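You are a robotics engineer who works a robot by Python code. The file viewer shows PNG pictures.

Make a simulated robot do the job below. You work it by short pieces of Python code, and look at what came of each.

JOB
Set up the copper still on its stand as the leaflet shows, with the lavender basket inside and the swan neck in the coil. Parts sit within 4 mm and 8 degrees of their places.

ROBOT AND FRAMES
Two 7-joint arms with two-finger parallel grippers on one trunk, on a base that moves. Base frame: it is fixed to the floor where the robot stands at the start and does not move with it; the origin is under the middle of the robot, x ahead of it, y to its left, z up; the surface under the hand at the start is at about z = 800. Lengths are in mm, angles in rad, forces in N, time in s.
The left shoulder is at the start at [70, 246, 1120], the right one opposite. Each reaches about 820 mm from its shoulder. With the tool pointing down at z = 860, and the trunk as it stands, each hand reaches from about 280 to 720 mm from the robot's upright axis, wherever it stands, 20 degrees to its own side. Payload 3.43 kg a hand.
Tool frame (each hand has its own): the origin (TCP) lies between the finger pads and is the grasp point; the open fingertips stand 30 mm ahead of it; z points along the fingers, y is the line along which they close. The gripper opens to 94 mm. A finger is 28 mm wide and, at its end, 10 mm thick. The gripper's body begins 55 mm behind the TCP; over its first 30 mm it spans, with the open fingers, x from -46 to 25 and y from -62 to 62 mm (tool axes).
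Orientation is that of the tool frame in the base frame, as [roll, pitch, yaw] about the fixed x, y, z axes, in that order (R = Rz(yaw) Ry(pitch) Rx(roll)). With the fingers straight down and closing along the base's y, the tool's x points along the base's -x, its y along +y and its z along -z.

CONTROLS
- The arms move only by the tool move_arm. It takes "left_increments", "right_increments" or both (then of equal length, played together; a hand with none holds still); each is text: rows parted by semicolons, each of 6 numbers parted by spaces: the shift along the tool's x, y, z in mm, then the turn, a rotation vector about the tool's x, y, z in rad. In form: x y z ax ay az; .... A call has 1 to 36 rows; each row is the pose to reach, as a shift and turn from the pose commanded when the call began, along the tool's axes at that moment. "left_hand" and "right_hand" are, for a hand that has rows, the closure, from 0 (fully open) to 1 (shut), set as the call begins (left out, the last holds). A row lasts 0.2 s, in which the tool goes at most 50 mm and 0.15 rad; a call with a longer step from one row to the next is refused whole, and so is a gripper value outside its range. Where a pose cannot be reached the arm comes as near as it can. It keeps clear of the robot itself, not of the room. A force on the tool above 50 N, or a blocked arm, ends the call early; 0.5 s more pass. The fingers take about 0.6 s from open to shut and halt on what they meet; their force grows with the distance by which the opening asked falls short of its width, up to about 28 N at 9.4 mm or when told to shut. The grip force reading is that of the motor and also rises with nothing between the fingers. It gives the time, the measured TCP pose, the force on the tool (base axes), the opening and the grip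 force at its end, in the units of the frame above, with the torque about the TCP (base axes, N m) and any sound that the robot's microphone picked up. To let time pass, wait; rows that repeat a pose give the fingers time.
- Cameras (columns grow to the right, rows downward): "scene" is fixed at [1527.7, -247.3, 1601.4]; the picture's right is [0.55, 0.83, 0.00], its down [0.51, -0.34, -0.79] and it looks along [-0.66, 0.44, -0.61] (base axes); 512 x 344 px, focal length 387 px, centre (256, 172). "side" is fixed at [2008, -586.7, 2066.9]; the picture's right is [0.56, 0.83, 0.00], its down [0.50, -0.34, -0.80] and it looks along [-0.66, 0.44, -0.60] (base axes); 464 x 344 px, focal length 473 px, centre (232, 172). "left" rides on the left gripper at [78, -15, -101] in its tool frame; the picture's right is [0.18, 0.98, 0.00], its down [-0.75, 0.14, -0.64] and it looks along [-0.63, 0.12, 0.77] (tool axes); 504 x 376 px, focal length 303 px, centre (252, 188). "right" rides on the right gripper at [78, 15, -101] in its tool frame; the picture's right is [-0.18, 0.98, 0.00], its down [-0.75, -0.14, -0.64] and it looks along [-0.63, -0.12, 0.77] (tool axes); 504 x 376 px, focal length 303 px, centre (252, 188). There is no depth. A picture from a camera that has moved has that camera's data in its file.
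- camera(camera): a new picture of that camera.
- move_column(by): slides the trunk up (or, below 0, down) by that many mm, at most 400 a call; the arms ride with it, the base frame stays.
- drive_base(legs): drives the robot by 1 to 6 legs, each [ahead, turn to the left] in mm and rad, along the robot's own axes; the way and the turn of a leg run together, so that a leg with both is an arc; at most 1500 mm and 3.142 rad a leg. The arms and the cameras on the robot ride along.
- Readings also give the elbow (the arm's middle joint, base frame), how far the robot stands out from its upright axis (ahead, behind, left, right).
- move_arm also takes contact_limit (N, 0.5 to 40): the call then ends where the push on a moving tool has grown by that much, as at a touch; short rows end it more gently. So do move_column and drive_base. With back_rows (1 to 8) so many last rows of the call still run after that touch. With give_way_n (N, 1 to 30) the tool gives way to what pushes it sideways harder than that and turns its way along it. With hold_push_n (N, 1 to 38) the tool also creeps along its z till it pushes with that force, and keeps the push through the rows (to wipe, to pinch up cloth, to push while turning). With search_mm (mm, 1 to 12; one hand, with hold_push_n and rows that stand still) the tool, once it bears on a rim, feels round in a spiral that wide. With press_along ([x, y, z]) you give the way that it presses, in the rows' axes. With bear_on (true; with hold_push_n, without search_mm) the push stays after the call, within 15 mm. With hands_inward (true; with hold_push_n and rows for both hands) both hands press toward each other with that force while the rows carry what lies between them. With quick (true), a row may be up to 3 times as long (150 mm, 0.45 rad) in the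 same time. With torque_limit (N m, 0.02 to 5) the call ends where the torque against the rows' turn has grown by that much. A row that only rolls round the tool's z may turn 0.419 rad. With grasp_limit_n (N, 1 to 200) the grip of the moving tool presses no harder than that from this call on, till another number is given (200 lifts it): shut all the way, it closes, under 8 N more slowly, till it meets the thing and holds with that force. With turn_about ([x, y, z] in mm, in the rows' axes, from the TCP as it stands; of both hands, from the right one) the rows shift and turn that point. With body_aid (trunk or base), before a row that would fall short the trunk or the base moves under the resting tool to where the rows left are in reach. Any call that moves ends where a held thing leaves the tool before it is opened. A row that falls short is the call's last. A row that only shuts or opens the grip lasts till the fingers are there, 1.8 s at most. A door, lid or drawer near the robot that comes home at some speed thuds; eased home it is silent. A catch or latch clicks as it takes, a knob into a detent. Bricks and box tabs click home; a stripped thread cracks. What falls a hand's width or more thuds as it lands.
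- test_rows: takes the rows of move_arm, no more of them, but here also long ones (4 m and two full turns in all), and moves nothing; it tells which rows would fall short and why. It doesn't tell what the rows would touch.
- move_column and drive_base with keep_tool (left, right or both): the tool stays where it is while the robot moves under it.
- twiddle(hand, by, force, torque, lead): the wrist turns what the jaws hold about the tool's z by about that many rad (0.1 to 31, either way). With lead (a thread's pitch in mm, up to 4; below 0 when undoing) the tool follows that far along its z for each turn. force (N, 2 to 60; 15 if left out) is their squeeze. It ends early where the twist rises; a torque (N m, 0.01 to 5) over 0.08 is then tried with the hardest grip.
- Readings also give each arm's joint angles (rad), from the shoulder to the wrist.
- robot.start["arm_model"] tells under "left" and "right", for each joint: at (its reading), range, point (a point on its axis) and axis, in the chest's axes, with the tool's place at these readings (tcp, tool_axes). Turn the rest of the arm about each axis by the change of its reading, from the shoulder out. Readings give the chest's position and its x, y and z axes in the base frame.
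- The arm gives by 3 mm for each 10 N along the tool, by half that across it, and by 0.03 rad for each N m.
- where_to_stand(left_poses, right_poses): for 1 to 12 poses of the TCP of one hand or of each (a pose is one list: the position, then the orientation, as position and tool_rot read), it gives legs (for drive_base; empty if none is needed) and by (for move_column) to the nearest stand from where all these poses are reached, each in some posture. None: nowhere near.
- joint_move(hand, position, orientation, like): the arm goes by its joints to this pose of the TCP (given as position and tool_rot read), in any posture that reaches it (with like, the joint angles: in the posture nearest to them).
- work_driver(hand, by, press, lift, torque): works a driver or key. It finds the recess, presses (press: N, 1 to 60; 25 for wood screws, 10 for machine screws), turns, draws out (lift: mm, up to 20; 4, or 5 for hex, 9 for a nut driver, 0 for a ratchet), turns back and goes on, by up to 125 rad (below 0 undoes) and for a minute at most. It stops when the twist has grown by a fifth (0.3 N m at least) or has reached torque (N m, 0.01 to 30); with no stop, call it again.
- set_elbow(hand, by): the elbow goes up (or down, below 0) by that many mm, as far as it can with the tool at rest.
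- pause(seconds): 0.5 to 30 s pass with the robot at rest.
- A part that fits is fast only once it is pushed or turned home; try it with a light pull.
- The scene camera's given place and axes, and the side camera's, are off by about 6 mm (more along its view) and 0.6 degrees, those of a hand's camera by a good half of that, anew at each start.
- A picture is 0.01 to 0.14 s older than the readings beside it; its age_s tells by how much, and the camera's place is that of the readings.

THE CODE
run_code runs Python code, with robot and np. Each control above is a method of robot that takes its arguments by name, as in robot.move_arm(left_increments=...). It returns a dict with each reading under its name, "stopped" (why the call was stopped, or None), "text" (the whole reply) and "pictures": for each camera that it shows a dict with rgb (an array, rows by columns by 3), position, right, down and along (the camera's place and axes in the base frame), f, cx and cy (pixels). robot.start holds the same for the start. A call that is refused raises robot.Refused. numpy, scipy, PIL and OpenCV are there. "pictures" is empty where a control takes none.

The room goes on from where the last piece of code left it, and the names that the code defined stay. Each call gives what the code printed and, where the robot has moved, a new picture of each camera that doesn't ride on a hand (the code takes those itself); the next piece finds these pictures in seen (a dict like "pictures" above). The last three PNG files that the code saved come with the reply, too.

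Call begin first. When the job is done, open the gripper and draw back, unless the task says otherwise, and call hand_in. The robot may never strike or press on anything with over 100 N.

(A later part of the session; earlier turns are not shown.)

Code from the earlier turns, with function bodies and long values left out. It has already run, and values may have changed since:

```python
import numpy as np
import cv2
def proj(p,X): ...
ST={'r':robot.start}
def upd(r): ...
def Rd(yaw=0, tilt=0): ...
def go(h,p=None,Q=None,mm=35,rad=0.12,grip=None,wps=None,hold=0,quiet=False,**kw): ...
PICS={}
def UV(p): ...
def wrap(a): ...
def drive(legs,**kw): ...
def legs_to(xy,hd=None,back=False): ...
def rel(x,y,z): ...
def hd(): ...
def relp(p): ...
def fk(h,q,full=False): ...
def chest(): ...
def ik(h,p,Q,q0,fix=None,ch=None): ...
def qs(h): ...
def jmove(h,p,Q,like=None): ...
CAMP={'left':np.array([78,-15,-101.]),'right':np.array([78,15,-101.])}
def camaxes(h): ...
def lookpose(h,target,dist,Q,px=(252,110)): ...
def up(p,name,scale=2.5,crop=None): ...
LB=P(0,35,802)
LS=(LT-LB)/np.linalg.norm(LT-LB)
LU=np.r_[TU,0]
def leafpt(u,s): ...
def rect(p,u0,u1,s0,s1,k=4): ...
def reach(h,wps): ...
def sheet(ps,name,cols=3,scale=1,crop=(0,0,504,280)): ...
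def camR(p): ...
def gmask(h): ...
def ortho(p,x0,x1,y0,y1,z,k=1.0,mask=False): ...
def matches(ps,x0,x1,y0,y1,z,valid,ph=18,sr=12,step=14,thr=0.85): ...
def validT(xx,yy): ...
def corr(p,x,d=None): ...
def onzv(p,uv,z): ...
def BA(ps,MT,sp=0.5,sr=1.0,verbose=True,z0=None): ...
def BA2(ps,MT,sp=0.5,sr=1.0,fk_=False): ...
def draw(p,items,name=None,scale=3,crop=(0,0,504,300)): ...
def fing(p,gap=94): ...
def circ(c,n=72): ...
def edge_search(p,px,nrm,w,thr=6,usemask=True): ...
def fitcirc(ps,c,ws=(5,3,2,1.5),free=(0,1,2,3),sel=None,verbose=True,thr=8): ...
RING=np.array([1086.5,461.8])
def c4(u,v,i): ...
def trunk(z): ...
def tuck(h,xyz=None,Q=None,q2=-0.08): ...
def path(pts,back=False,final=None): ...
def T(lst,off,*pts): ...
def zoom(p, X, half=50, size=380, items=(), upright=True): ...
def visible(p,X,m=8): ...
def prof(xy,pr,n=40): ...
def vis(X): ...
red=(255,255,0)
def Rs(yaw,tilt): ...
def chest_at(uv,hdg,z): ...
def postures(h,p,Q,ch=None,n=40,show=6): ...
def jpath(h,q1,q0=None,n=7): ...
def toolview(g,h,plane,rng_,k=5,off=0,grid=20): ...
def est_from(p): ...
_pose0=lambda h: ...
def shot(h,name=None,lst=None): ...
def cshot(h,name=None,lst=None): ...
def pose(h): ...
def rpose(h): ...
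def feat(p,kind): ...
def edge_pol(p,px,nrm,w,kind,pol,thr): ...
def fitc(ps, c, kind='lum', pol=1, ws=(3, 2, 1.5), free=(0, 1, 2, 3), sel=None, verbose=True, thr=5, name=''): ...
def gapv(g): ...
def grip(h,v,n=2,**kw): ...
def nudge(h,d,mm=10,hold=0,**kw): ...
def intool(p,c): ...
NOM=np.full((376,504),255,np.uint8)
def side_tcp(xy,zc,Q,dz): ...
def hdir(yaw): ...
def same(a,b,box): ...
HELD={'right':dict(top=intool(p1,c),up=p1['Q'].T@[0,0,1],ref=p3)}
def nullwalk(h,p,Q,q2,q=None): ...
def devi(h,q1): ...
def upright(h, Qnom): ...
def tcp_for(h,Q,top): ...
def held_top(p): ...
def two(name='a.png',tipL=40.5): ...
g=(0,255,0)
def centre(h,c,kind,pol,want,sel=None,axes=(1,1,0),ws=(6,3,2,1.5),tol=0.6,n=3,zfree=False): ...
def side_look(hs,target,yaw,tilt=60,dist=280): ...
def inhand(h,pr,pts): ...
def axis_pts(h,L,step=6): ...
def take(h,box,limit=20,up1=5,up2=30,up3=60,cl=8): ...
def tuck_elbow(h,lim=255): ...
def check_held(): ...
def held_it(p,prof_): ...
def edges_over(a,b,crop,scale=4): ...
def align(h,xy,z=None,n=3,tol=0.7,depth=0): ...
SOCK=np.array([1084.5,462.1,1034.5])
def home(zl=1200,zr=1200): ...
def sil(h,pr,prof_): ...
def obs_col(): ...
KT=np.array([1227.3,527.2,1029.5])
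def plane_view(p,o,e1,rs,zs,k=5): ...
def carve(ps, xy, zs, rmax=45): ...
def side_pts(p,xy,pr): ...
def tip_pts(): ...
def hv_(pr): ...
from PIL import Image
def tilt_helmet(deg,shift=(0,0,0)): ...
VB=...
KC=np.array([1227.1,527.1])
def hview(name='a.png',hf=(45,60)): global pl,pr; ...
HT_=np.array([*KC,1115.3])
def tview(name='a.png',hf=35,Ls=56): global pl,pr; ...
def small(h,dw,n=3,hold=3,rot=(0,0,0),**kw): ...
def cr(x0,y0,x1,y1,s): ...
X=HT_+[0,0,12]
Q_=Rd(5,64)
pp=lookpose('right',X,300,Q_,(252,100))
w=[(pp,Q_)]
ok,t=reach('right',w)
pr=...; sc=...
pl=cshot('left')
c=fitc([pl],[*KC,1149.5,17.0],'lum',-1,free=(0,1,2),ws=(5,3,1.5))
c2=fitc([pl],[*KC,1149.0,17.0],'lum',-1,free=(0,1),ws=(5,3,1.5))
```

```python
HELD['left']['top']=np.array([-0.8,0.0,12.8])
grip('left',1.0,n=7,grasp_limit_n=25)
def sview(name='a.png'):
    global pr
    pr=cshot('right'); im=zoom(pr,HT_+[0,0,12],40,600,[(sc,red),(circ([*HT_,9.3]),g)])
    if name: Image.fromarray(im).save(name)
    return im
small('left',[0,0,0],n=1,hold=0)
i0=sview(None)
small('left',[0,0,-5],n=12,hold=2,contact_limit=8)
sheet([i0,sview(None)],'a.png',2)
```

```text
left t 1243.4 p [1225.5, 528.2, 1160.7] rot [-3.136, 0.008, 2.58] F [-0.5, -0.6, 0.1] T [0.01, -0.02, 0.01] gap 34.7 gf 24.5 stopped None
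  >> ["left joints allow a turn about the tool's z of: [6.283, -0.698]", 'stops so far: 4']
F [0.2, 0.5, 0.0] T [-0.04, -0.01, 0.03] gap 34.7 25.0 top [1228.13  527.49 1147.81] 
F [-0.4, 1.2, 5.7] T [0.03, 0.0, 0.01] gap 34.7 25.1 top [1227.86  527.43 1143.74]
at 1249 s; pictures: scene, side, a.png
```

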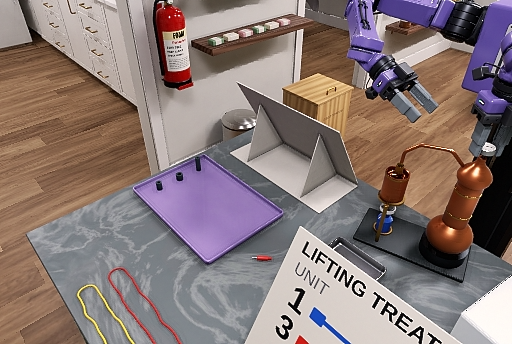

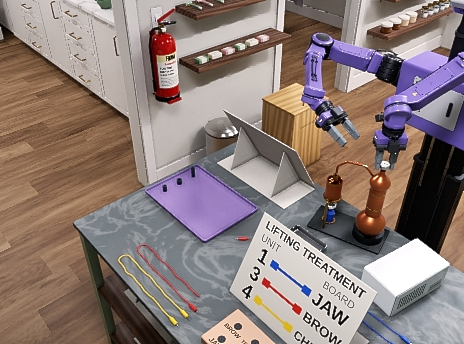

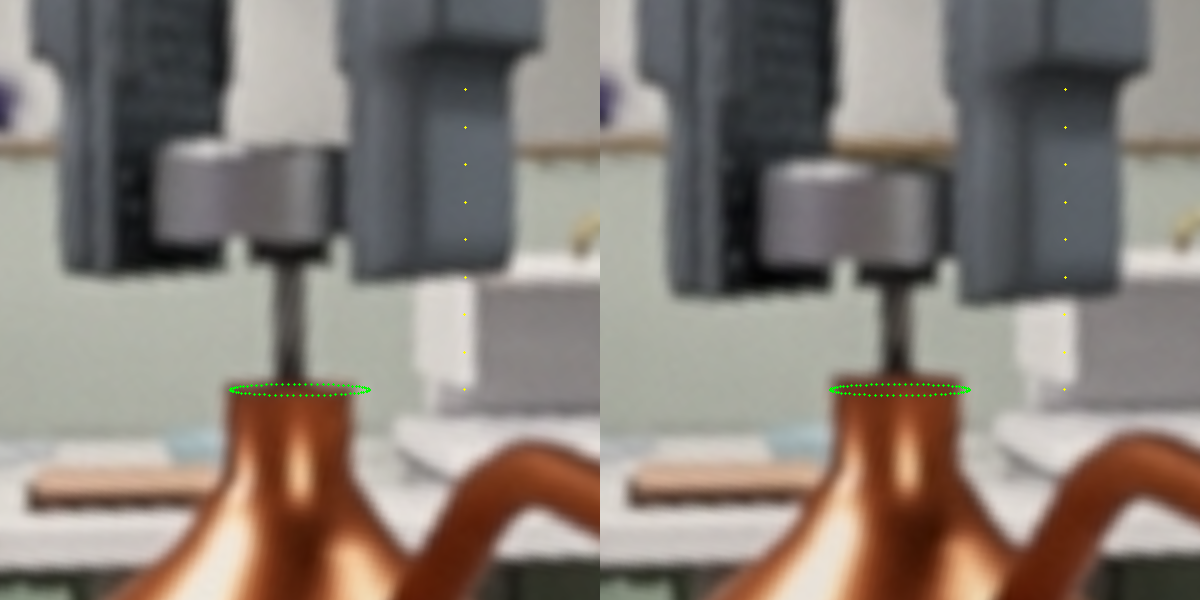

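```python
small('left',[0,0.2,-7],n=14,hold=2,contact_limit=6)
sview('a.png');
```

```text
F [0.5, -0.1, 5.9] T [-0.02, -0.06, 0.03] gap 34.7 24.8 top [1228.33  528.19 1136.72]
at 1253 s; pictures: scene, side, a.png
```

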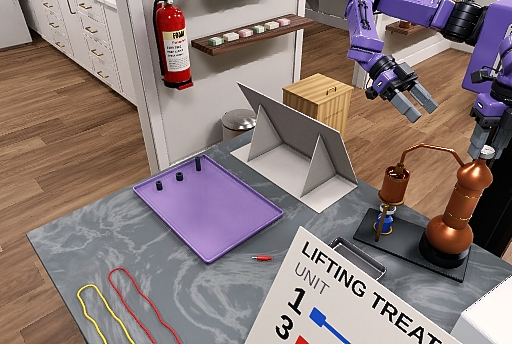

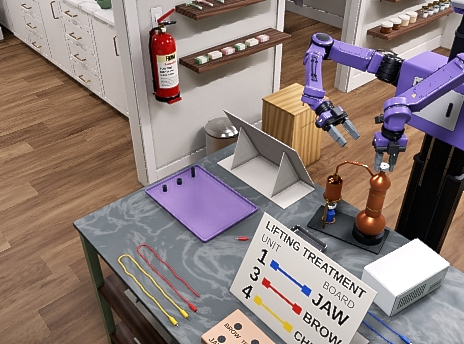

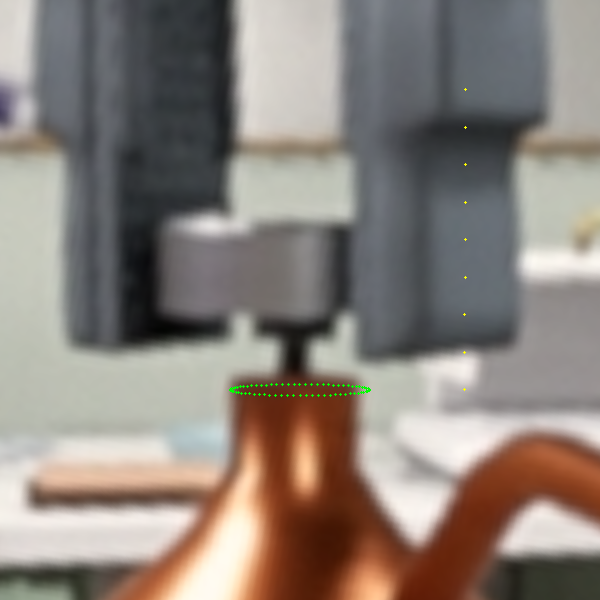

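```python
small('left',[-0.2,-0.2,-9],n=22,hold=2,contact_limit=6)
sview('a.png');
```

```text
F [-0.1, 0.0, 0.3] T [-0.01, 0.06, 0.02] gap 34.7 24.3 top [1228.    527.22 1130.59] stop
at 1259 s; pictures: scene, side, a.png
```

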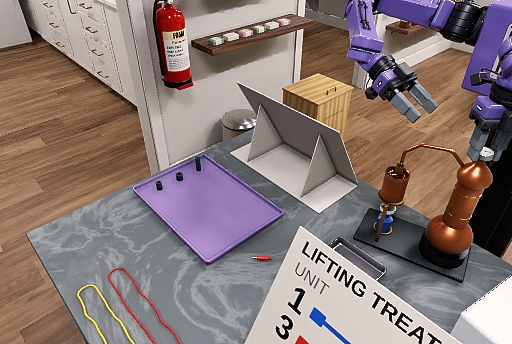

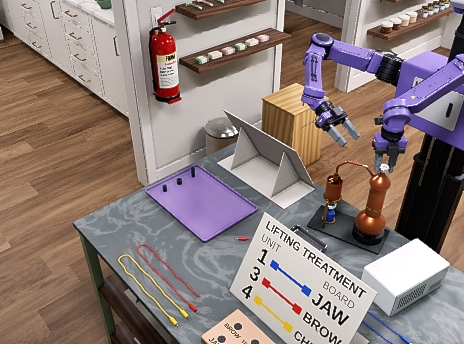

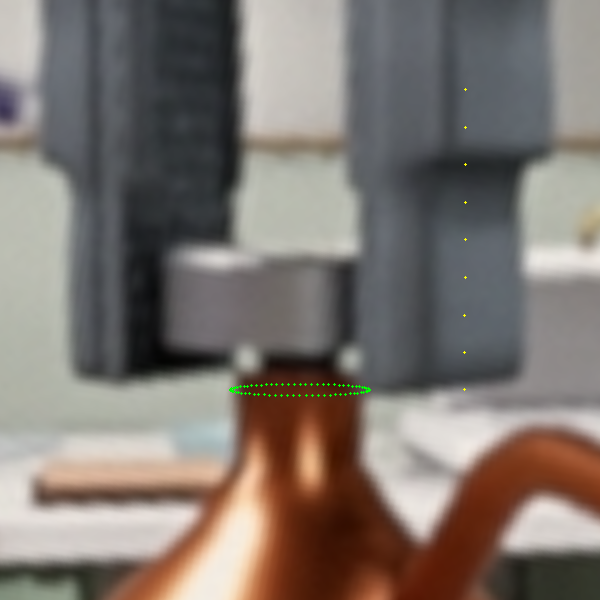

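```python
grip('left',gapv(44),n=3); grip('left',gapv(60),n=3)
nudge('left',[0,0,25],mm=4,contact_limit=4,quiet=True); nudge('left',[0,0,45],mm=10,hold=2)
HT2=HELD['left']; HELD['left']=None
pl=cshot('left'); pl['mask']=NOM
DT=np.array([*KC,1131.]); nd=np.array([np.cos(np.radians(24.6)),np.sin(np.radians(24.6)),0])
sheet([sview(None),zoom(pl,DT,35,600,[(circ([*DT,16.5]),g),(np.array([DT+nd*s for s in (14,18,22,26,-18,-22,-26)]),red)])],'a.png',2)
# basket seat: the column's inner ledge, from the picture taken before the basket went in
p=VB[1]; q=dict(p); q['rgb']=(255*np.clip(p['rgb']/110.,0,1)**0.7).astype(np.uint8)
draw(q,[(circ([*KC,955.2,24.2]),g),(circ([*KC,945,24.2]),red)],'b.png',8,(195,0,295,70))
```

```text
left t 1260.4 p [1227.8, 527.3, 1144.2] rot [-3.135, 0.007, 2.58] F [0.8, 0.2, 0.5] T [-0.04, -0.02, -0.03] gap 43.9 gf 0.1 stopped None
  >> ["left joints allow a turn about the tool's z of: [6.283, -0.524]", 'stops so far: 4']
left t 1261.3 p [1227.6, 527.1, 1144.1] rot [-3.135, 0.007, 2.58] F [0.2, 0.7, 1.0] T [0.0, 0.01, 0.02] gap 59.5 gf 0.1 stopped None
  >> ["left joints allow a turn about the tool's z of: [6.283, -0.524]", 'stops so far: 4']
left t 1264.6 p [1226.9, 527.4, 1214.7] rot [-3.135, 0.007, 2.58] F [0.0, -0.5, -0.2] T [-0.05, -0.01, 0.01] gap 59.5 gf 0.1 stopped None
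  >> ["left joints allow a turn about the tool's z of: [6.283, -0.873]", 'stops so far: 4']
at 1265 s; pictures: scene, side, a.png, b.png
```

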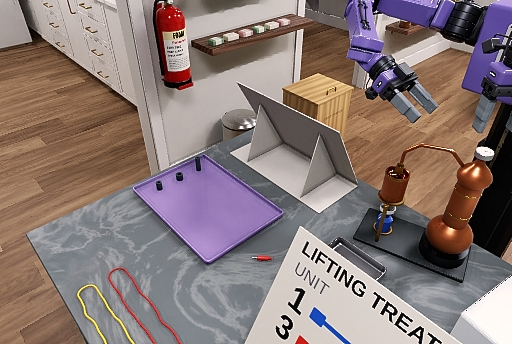

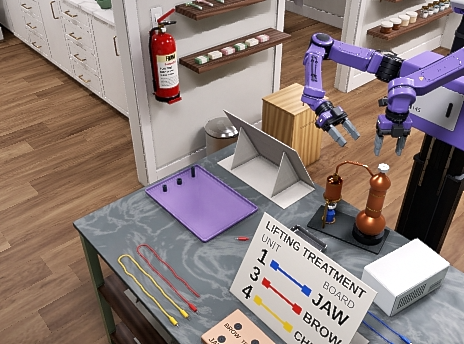

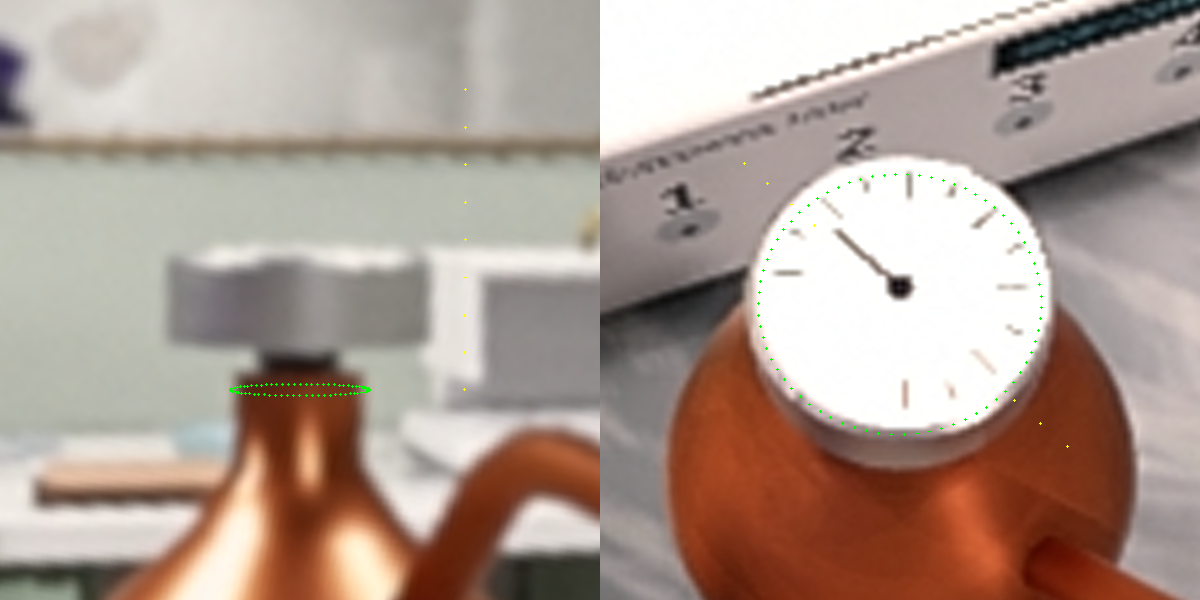

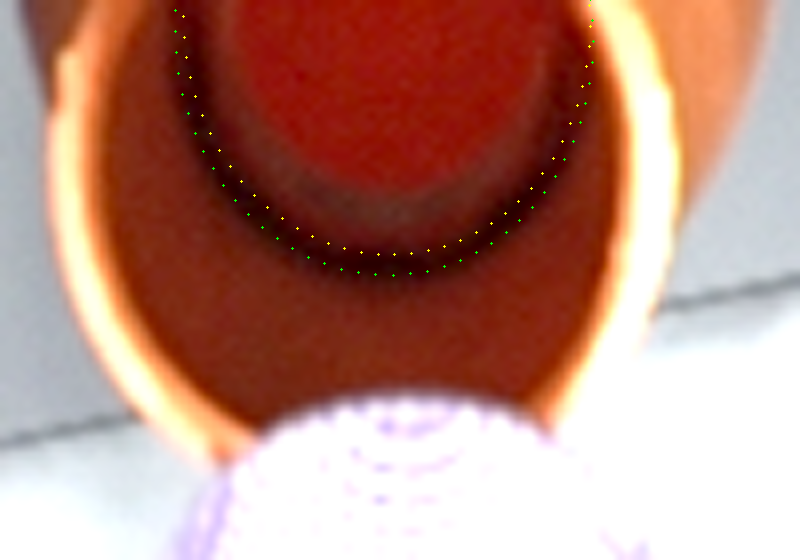

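```python
go('left',rel(470,230,1230),Rd(hd()),mm=20,rad=0.1,quiet=True)
a_,Qa=pose('right')
FV=[]; ims=[]
X=np.r_[(KT[:2]+SOCK[:2])/2,985]
for yw,tl,ds,px in [(-60,40,360,(252,110)),(-65,48,360,(252,110)),(-45,45,380,(252,110))]:
    Q_=Rd(yw,tl); pp=lookpose('right',X,ds,Q_,px); print(yw,tl,relp(pp),relp(pp+Q_@CAMP['right']),reach('right',[(pp,Q_)])[0])
X2=np.r_[RING,900]
for yw,tl,ds,px in [(-30,50,300,(252,100)),(-20,55,300,(252,100)),(-40,55,300,(252,100))]:
    Q_=Rd(yw,tl); pp=lookpose('right',X2,ds,Q_,px); print(yw,tl,relp(pp),UV(pp),relp(pp+Q_@CAMP['right']),UV(pp+Q_@CAMP['right']),reach('right',[(pp,Q_)])[0])
im=np.array(Image.open('row2.png').convert('RGB')); 
def cr(im,x0,y0,x1,y1,s): return cv2.resize((255*np.clip(im[y0:y1,x0:x1]/190.,0,1)**0.8).astype(np.uint8),None,fx=s,fy=s,interpolation=cv2.INTER_CUBIC)
sheet([cr(im,60,40,360,340,3),cr(im,835,40,1135,340,3)],'d.png',2)
```

```text
-60 40 [ 322.68  -83.1  1108.22] [ 201.89 -119.59 1135.79] False
-65 48 [ 303.04  -71.25 1079.13] [ 177.05  -97.92 1089.  ] False
-45 45 [ 323.4  -146.37 1097.06] [ 214.67 -214.09 1113.6 ] False
-30 50 [ 437.02 -210.97  980.  ] [542.18  48.74] [ 348.96 -305.29  985.39] [450.53 -42.1 ] True
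-20 55 [ 457.19 -232.08  965.87] [520.47  68.26] [ 386.85 -340.25  960.08] [414.45  -5.27] True
-40 55 [ 412.46 -196.21  965.87] [557.67  24.63] [ 309.37 -273.79  960.08] [483.19 -80.73] True
at 1267 s; pictures: scene, side, d.png
```

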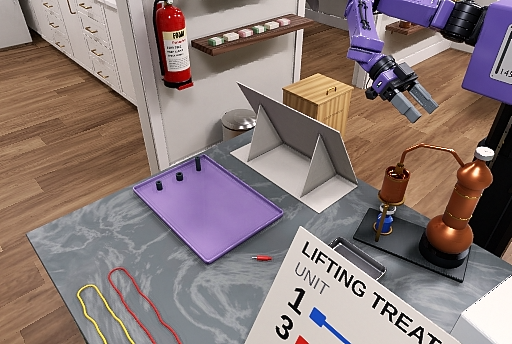

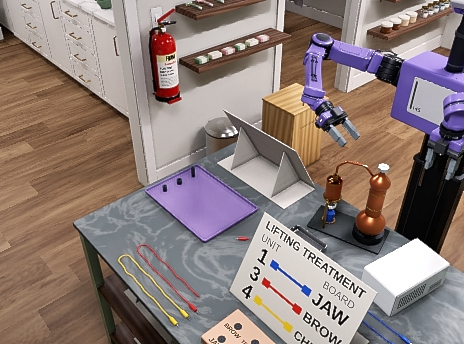

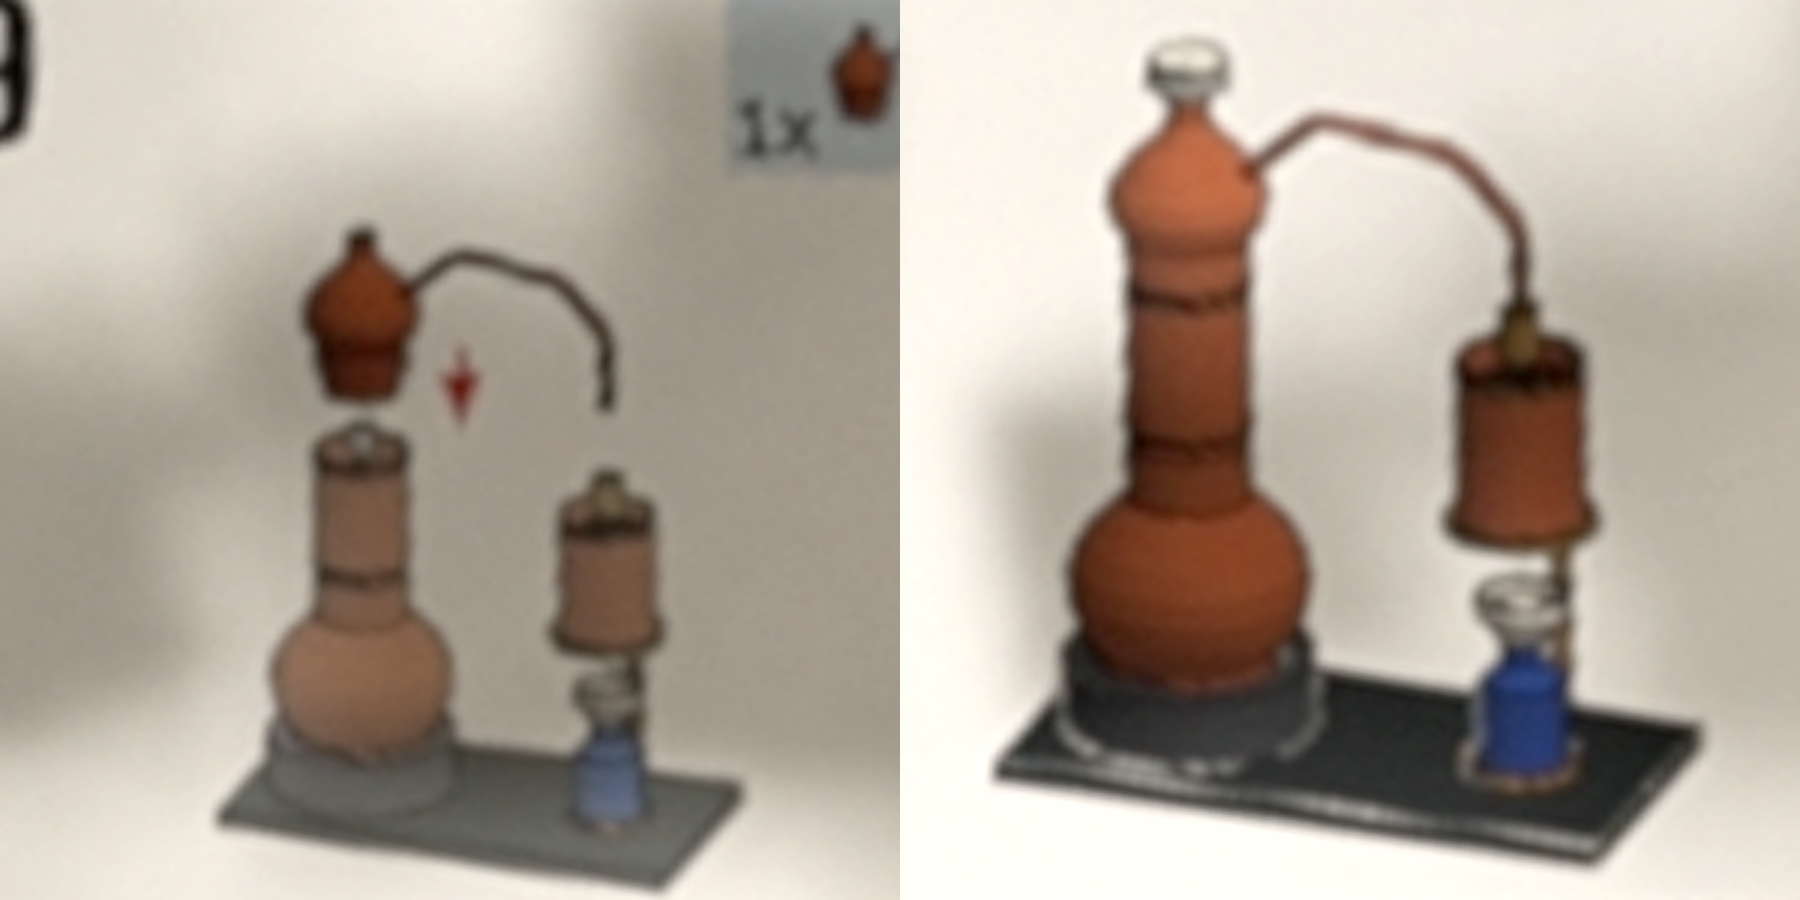

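```python
print({n:globals()[n] for n in ('COL','BOI','BX','KN','BR','HM','HT')})
LN=np.cross(LU,LS)
def rect(p,uc,sc_,half,size=800):
    gq=(np.arange(size)+.5-size/2)*2*half/size; uu,vv=np.meshgrid(gq,gq)
    X=LB+LU*(uc-uu[...,None])+LS*(sc_-vv[...,None])
    px=proj(p,X.reshape(-1,3)).reshape(size,size,2).astype(np.float32)
    return cv2.remap(np.asarray(p['rgb']).astype(np.uint8),px[...,0]-.5,px[...,1]-.5,cv2.INTER_LANCZOS4)
print(UV(LB))
ims=[rect(PICS[k],440,55,60,500) for k in ('leaf440_55','leaf335_55','leaf440_145')]
sheet(ims,'d.png',3)
```

```text
{'COL': array([852.06, 225.05, 899.25,  25.7 ]), 'BOI': array([784.11,  86.13, 912.52,  24.52]), 'BX': array([1227.7,  527.4]), 'KN': array([885.44,  39.08, 896.59,   7.11]), 'BR': array([885.64,  38.74, 859.61,  23.9 ]), 'HM': array([641.5, 175.7]), 'HT': array([642.24, 176.49, 905.41,   9.29])}
[ 0. 35.]
at 1267 s; pictures: d.png
```

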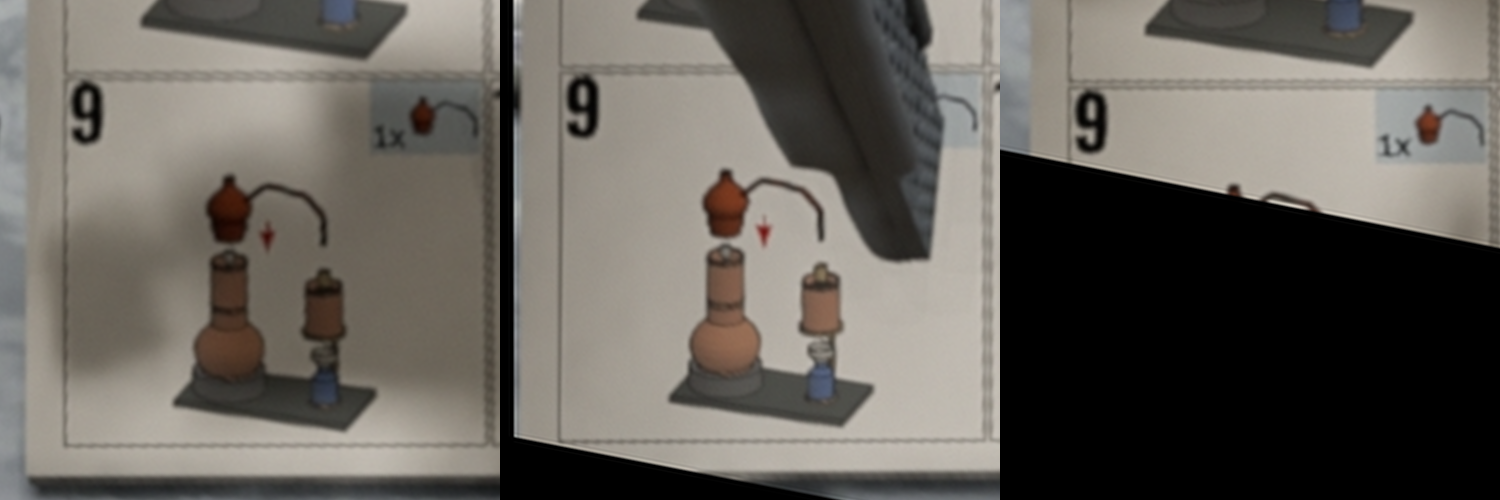

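```python
def enh(a): return (255*np.clip(a/np.percentile(a,98),0,1)**0.9).astype(np.uint8)
A=rect(PICS['leaf440_55'],440+(250-229)*0.24,55-(275-250)*0.24,12,720)
B2=rect(PICS['leaf335_55'],440+(250-225)*0.24,55-(270-250)*0.24,12,720)
sheet([enh(A),enh(B2)],'d.png',2)
for im_ in (A,B2):
    pf=im_[:,345:375].mean((1,2)); 
    from scipy.signal import argrelmin,argrelmax
    print('min',[(int(i),int(pf[i])) for i in argrelmin(pf,order=10)[0]],'max',[(int(i),int(pf[i])) for i in argrelmax(pf,order=10)[0]])
```

```text
min [(64, 19), (94, 18), (199, 43), (308, 20), (466, 53), (516, 54), (625, 29)] max [(38, 20), (79, 19), (158, 83), (235, 63), (449, 54), (686, 56), (709, 55)]
min [(54, 47), (97, 46), (192, 80), (306, 50), (436, 94), (545, 93), (616, 67)] max [(34, 49), (80, 48), (153, 143), (231, 112), (378, 95), (521, 95), (564, 95), (714, 96)]
at 1267 s; pictures: d.png
```

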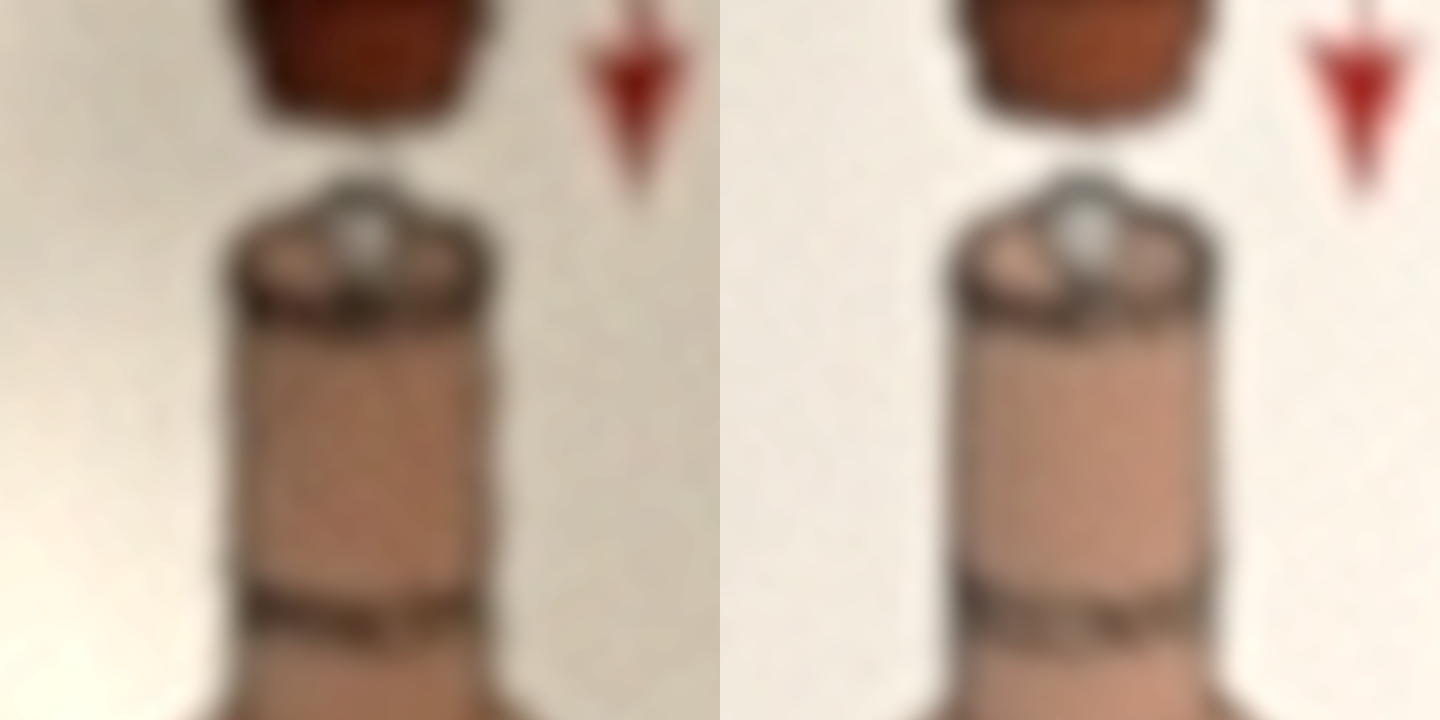

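```python
X2=np.r_[RING,915]; Q_=Rd(-45,45); pp=lookpose('right',X2,310,Q_,(252,95))
print(relp(pp),UV(pp),UV(pp+Q_@[0,0,30]),relp(pp+Q_@CAMP['right']))
a_,Qa=pose('right')
w=[(a_+[0,0,30],Qa),(np.r_[pp[:2],1180],Q_)]; w2=[(pp,Q_)]
ok,t=reach('right',w+w2); print(ok,t[:300])
if ok:
    go('right',wps=w,mm=15,rad=0.08,hold=1,quiet=True); print(relp(ST['r']['right_elbow']))
    pa=cshot('right')
    go('right',wps=w2,mm=15,hold=2,contact_limit=8); print(relp(ST['r']['right_elbow']))
    pb=cshot('right')
    sheet([zoom(pb,np.r_[RING,905],125,800),zoom(pb,np.r_[KC,925],135,800)],'a.png',2)
    sheet([zoom(pa,SOCK,70,700,[(circ([*SOCK,7.8]),g)]),zoom(pa,np.r_[KC,1060],100,700)],'b.png',2)
```

```text
[ 408.44 -181.05 1016.5 ] [572.94  21.06] [585.71  38.  ] [ 299.7  -248.77 1033.04]
False right hand would fall short: row 5, 6, 7, 8 (row 5: joint 4 at its end (1 is at the shoulder); short by 9.0 mm and 0.087 rad; another posture of the arm reaches the last pose; with body_aid the robot looks for a place from which the rows are in reach)
at 1267 s; pictures: scene, side
```

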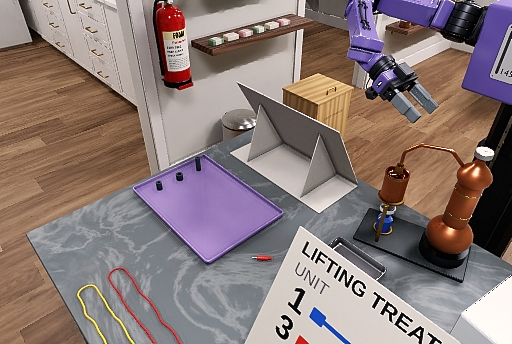

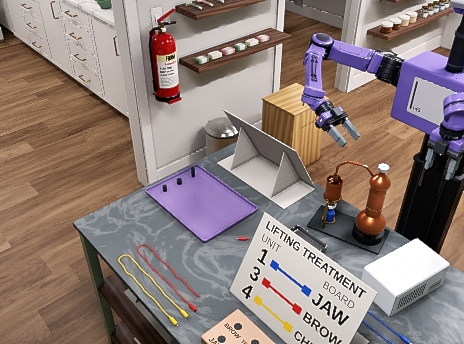

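```python
a_,Qa=pose('right'); best=None
for yw,tl,ds in [(-40,35,300),(-35,38,300),(-30,35,300),(-45,30,300),(-30,42,300)]:
    Q_=Rd(yw,tl); pp=lookpose('right',X2,ds,Q_,(252,100))
    w=[(a_+[0,0,30],Qa),(np.r_[pp[:2],1170],Rd(yw,15))]; w2=[(pp,Q_)]
    ok,t=reach('right',w+w2); print(yw,tl,relp(pp),UV(pp),UV(pp+Q_@[0,0,30]),UV(pp+Q_@CAMP['right']),(pp+Q_@CAMP['right'])[2],ok or t[:100])
```

```text
-40 35 [ 435.94 -173.76 1033.32] [579.4   48.76] [590.92  61.55] [508.77 -52.33] 1071.6955426901773 True
-35 38 [ 439.89 -186.72 1026.22] [566.33  52.33] [579.84  64.92] [485.81 -43.48] 1058.1424441231375 True
-30 35 [ 452.48 -189.92 1033.32] [562.76  64.81] [576.32  75.41] [475.64 -22.48] 1071.6955426901773 True
-45 30 [ 437.23 -157.9  1044.41] [595.22  50.53] [604.25  62.51] [535.96 -53.3 ] 1093.3117996970439 True
-30 42 [ 444.53 -200.75 1016.29] [552.17  56.54] [567.99  68.9 ] [462.09 -33.06] 1039.46791148646 True
at 1267 s; pictures: scene, side
```

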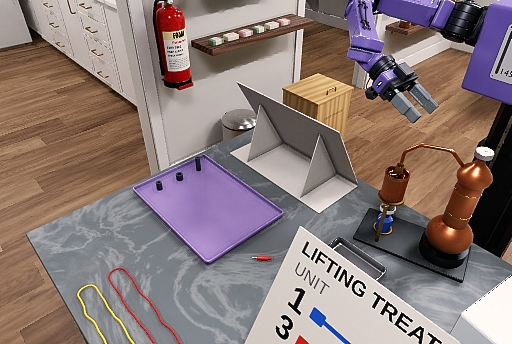

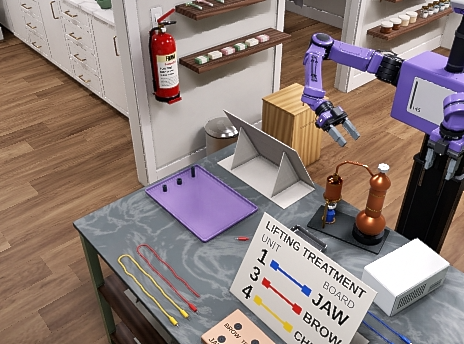

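```python
Q_=Rd(-35,38); pp=lookpose('right',X2,305,Q_,(252,100))
w=[(a_+[0,0,30],Qa),(np.r_[pp[:2],1170],Rd(-35,15))]; w2=[(pp,Q_)]
go('right',wps=w,mm=15,rad=0.08,hold=1,quiet=True); print(relp(ST['r']['right_elbow']))
pa=cshot('right')
go('right',wps=w2,mm=15,rad=0.06,hold=2); print(relp(ST['r']['right_elbow']))
pb=cshot('right')
sheet([zoom(pb,np.r_[RING,905],115,800),zoom(pb,np.r_[KC,915],125,800)],'a.png',2)
sheet([zoom(pa,SOCK,60,700,[(circ([*SOCK,7.8]),g)]),zoom(pa,np.r_[KC,1050],100,700)],'b.png',2)
```

```text
[ 167.94 -447.8  1433.3 ]
right t 1273.2 p [972.8, 550.7, 1027.1] rot [-3.141, 0.666, 2.537] F [0.1, 0.1, 0.2] T [0.06, 0.0, 0.0] gap 60.3 gf 0.1 stopped None
  >> ["right joints allow a turn about the tool's z of: [2.618, -4.538]", 'stops so far: 4']
[ 168.76 -500.61 1341.9 ]
at 1273 s; pictures: scene, side, a.png, b.png
```

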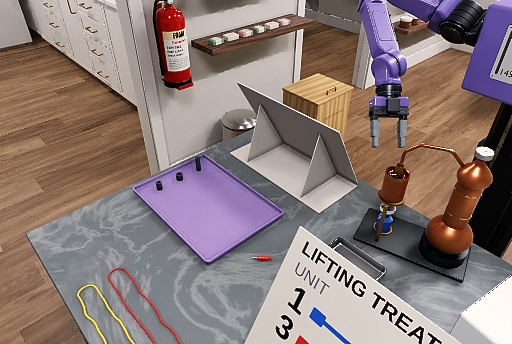

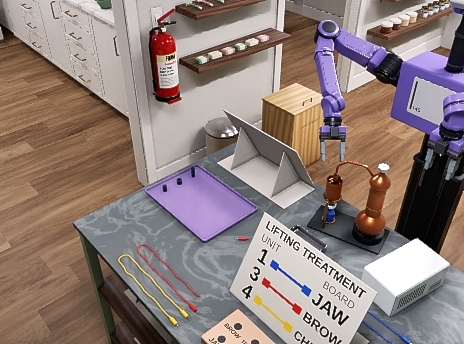

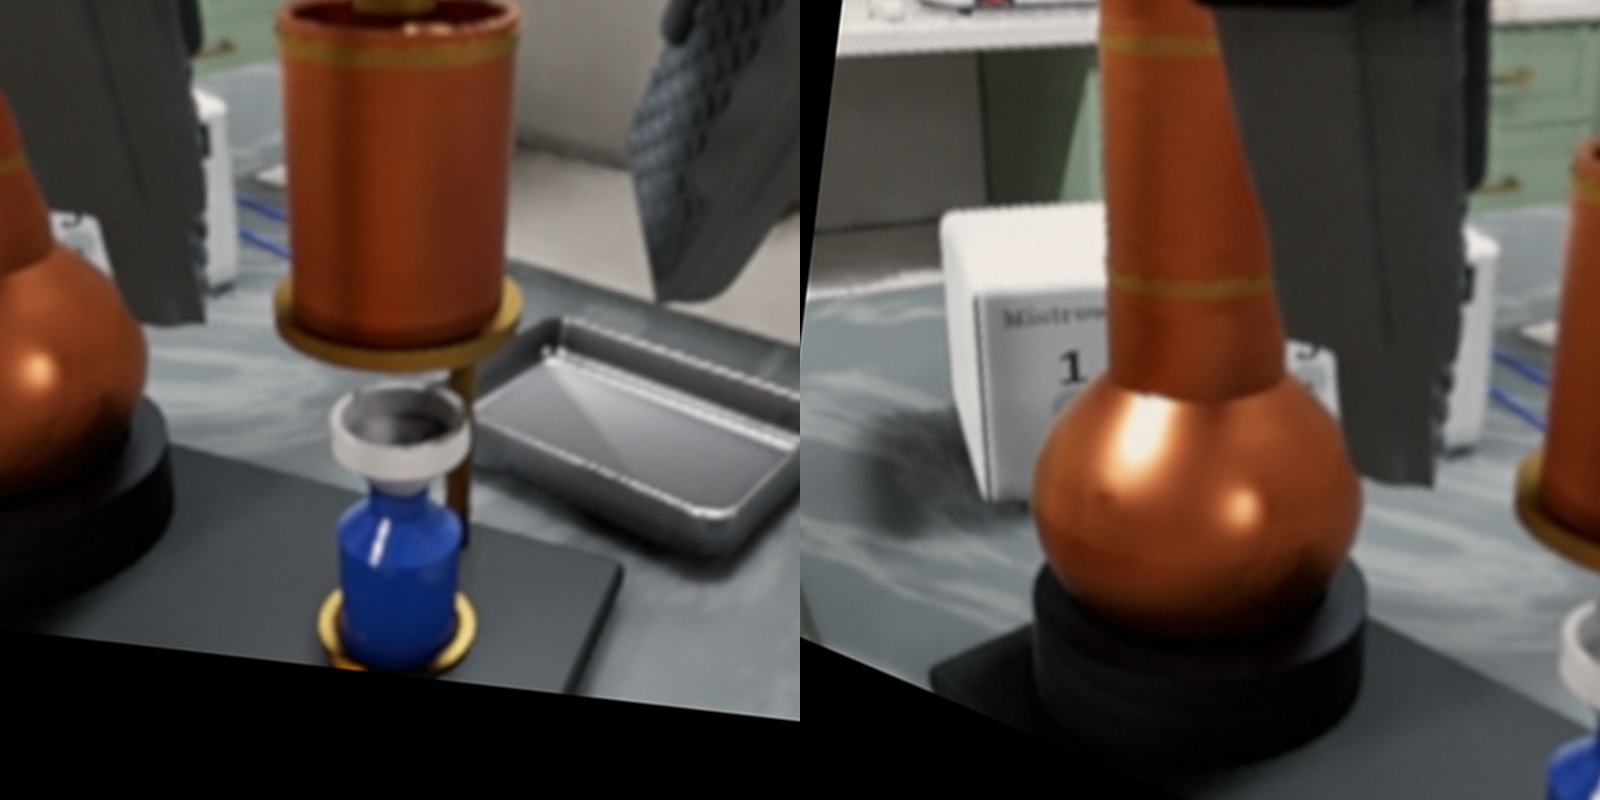

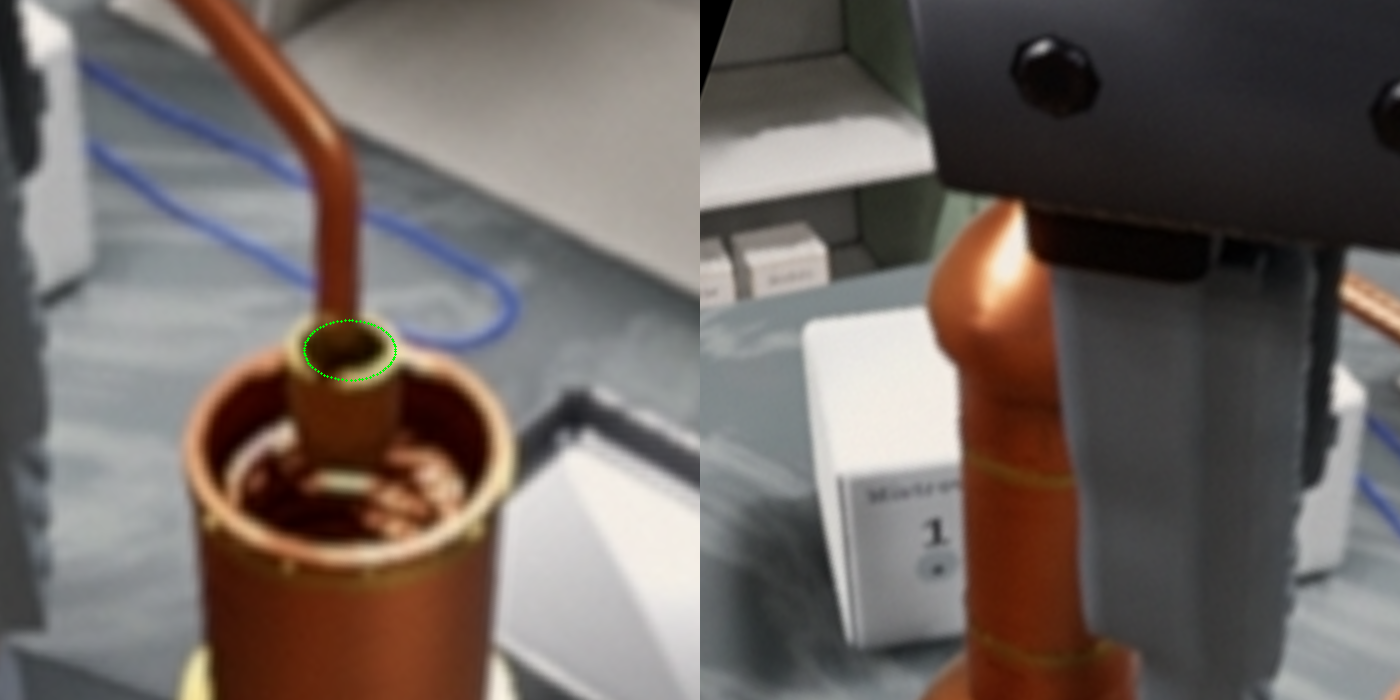

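```python
w=[(np.r_[pp[:2],1170],Rd(-35,15)),(rel(440,-230,1230),Rd(hd()))]
ok,t=reach('right',w); print(ok,t[:200])
if ok: go('right',wps=w,mm=18,rad=0.08,hold=1,quiet=True)
grip('right',0.0,n=3); grip('left',0.0,n=3)
r=drive([[-90,0]])
r=upd(robot.pause(seconds=4)); print([l for l in r['text'].split('\n') if 'sound' in l.lower() or 'stops' in l.lower()])
ps=robot.camera(camera='scene')['pictures']['scene']; pr=cshot('right'); pl=cshot('left')
Xc=np.r_[(KT[:2]+SOCK[:2])/2,960]
sheet([zoom(ps,Xc,200,650),zoom(pr,Xc,200,650),zoom(pl,Xc,200,650)],'a.png',3)
```

```text
True every row is in reach
right t 1278.9 p [932.9, 541.8, 1229.8] rot [3.141, -0.007, 1.675] F [-0.8, 0.3, -1.2] T [0.01, 0.0, 0.04] gap 94.0 gf 0.1 stopped None
  >> ["right joints allow a turn about the tool's z of: [2.094, -5.236]", 'stops so far: 4']
left t 1279.9 p [1393.6, 562.9, 1225.9] rot [3.138, -0.004, 1.682] F [-0.4, 0.7, 0.0] T [0.01, 0.0, -0.04] gap 93.6 gf 0.0 stopped None
  >> ["left joints allow a turn about the tool's z of: [5.236, -2.793]", 'stops so far: 4']
base [1103.2 1094.2] uv [ 767.36 -472.  ] hd -84.1 out [532.0, 272.0, 419.0, 514.0] stopped None ['stops so far: 4']
['stops so far: 4']
at 1286 s; pictures: scene, side, a.png
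```

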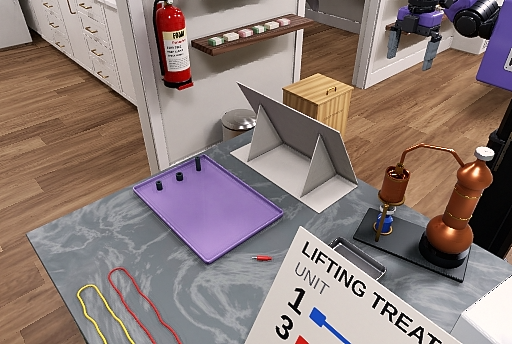

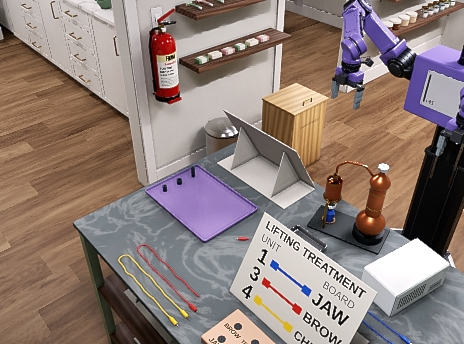

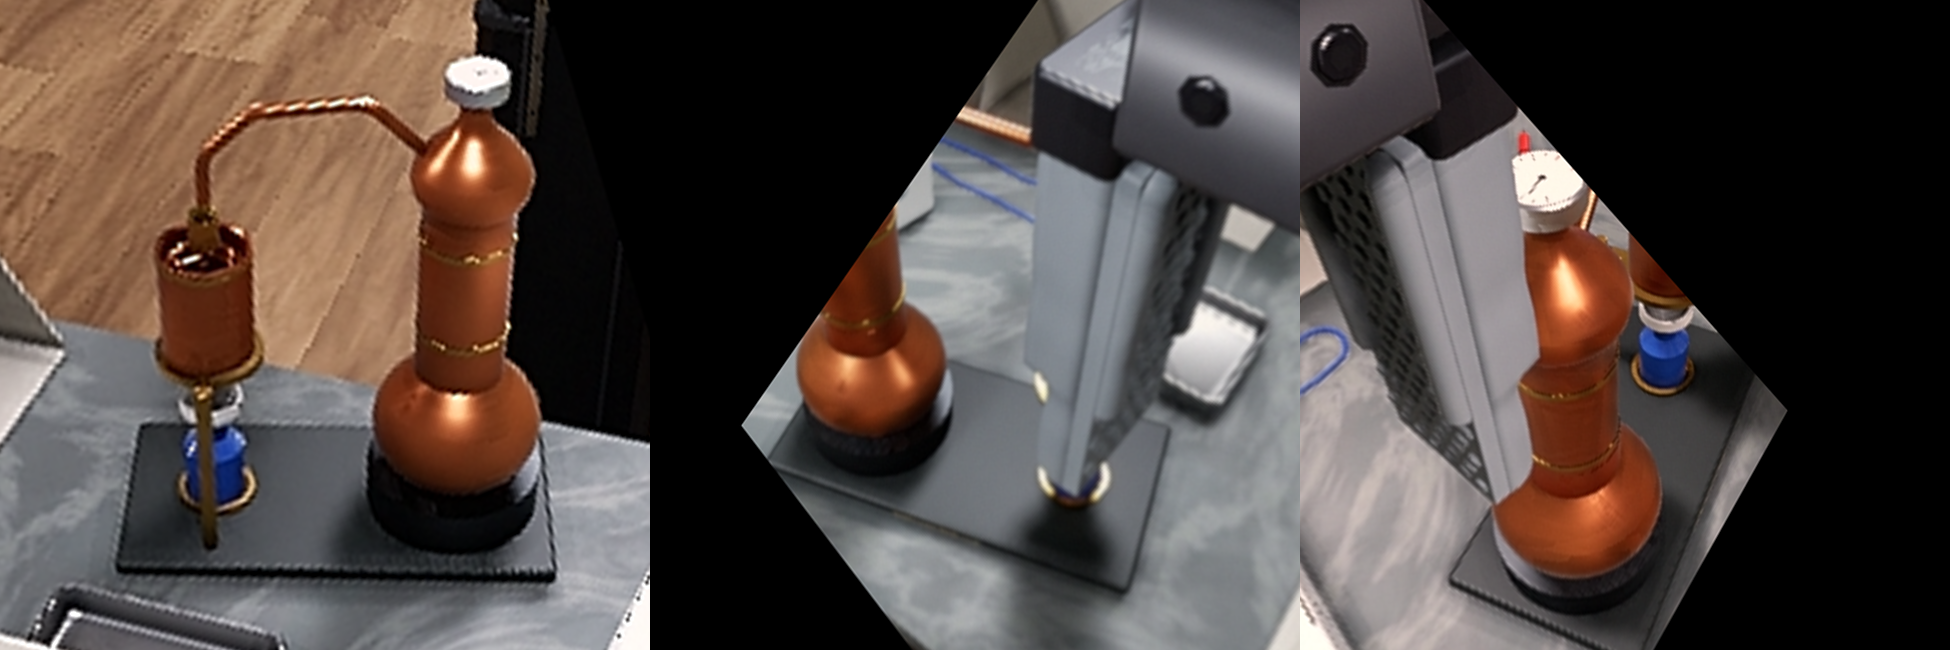

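Request:
hand_in()

```text
Handed in.
```

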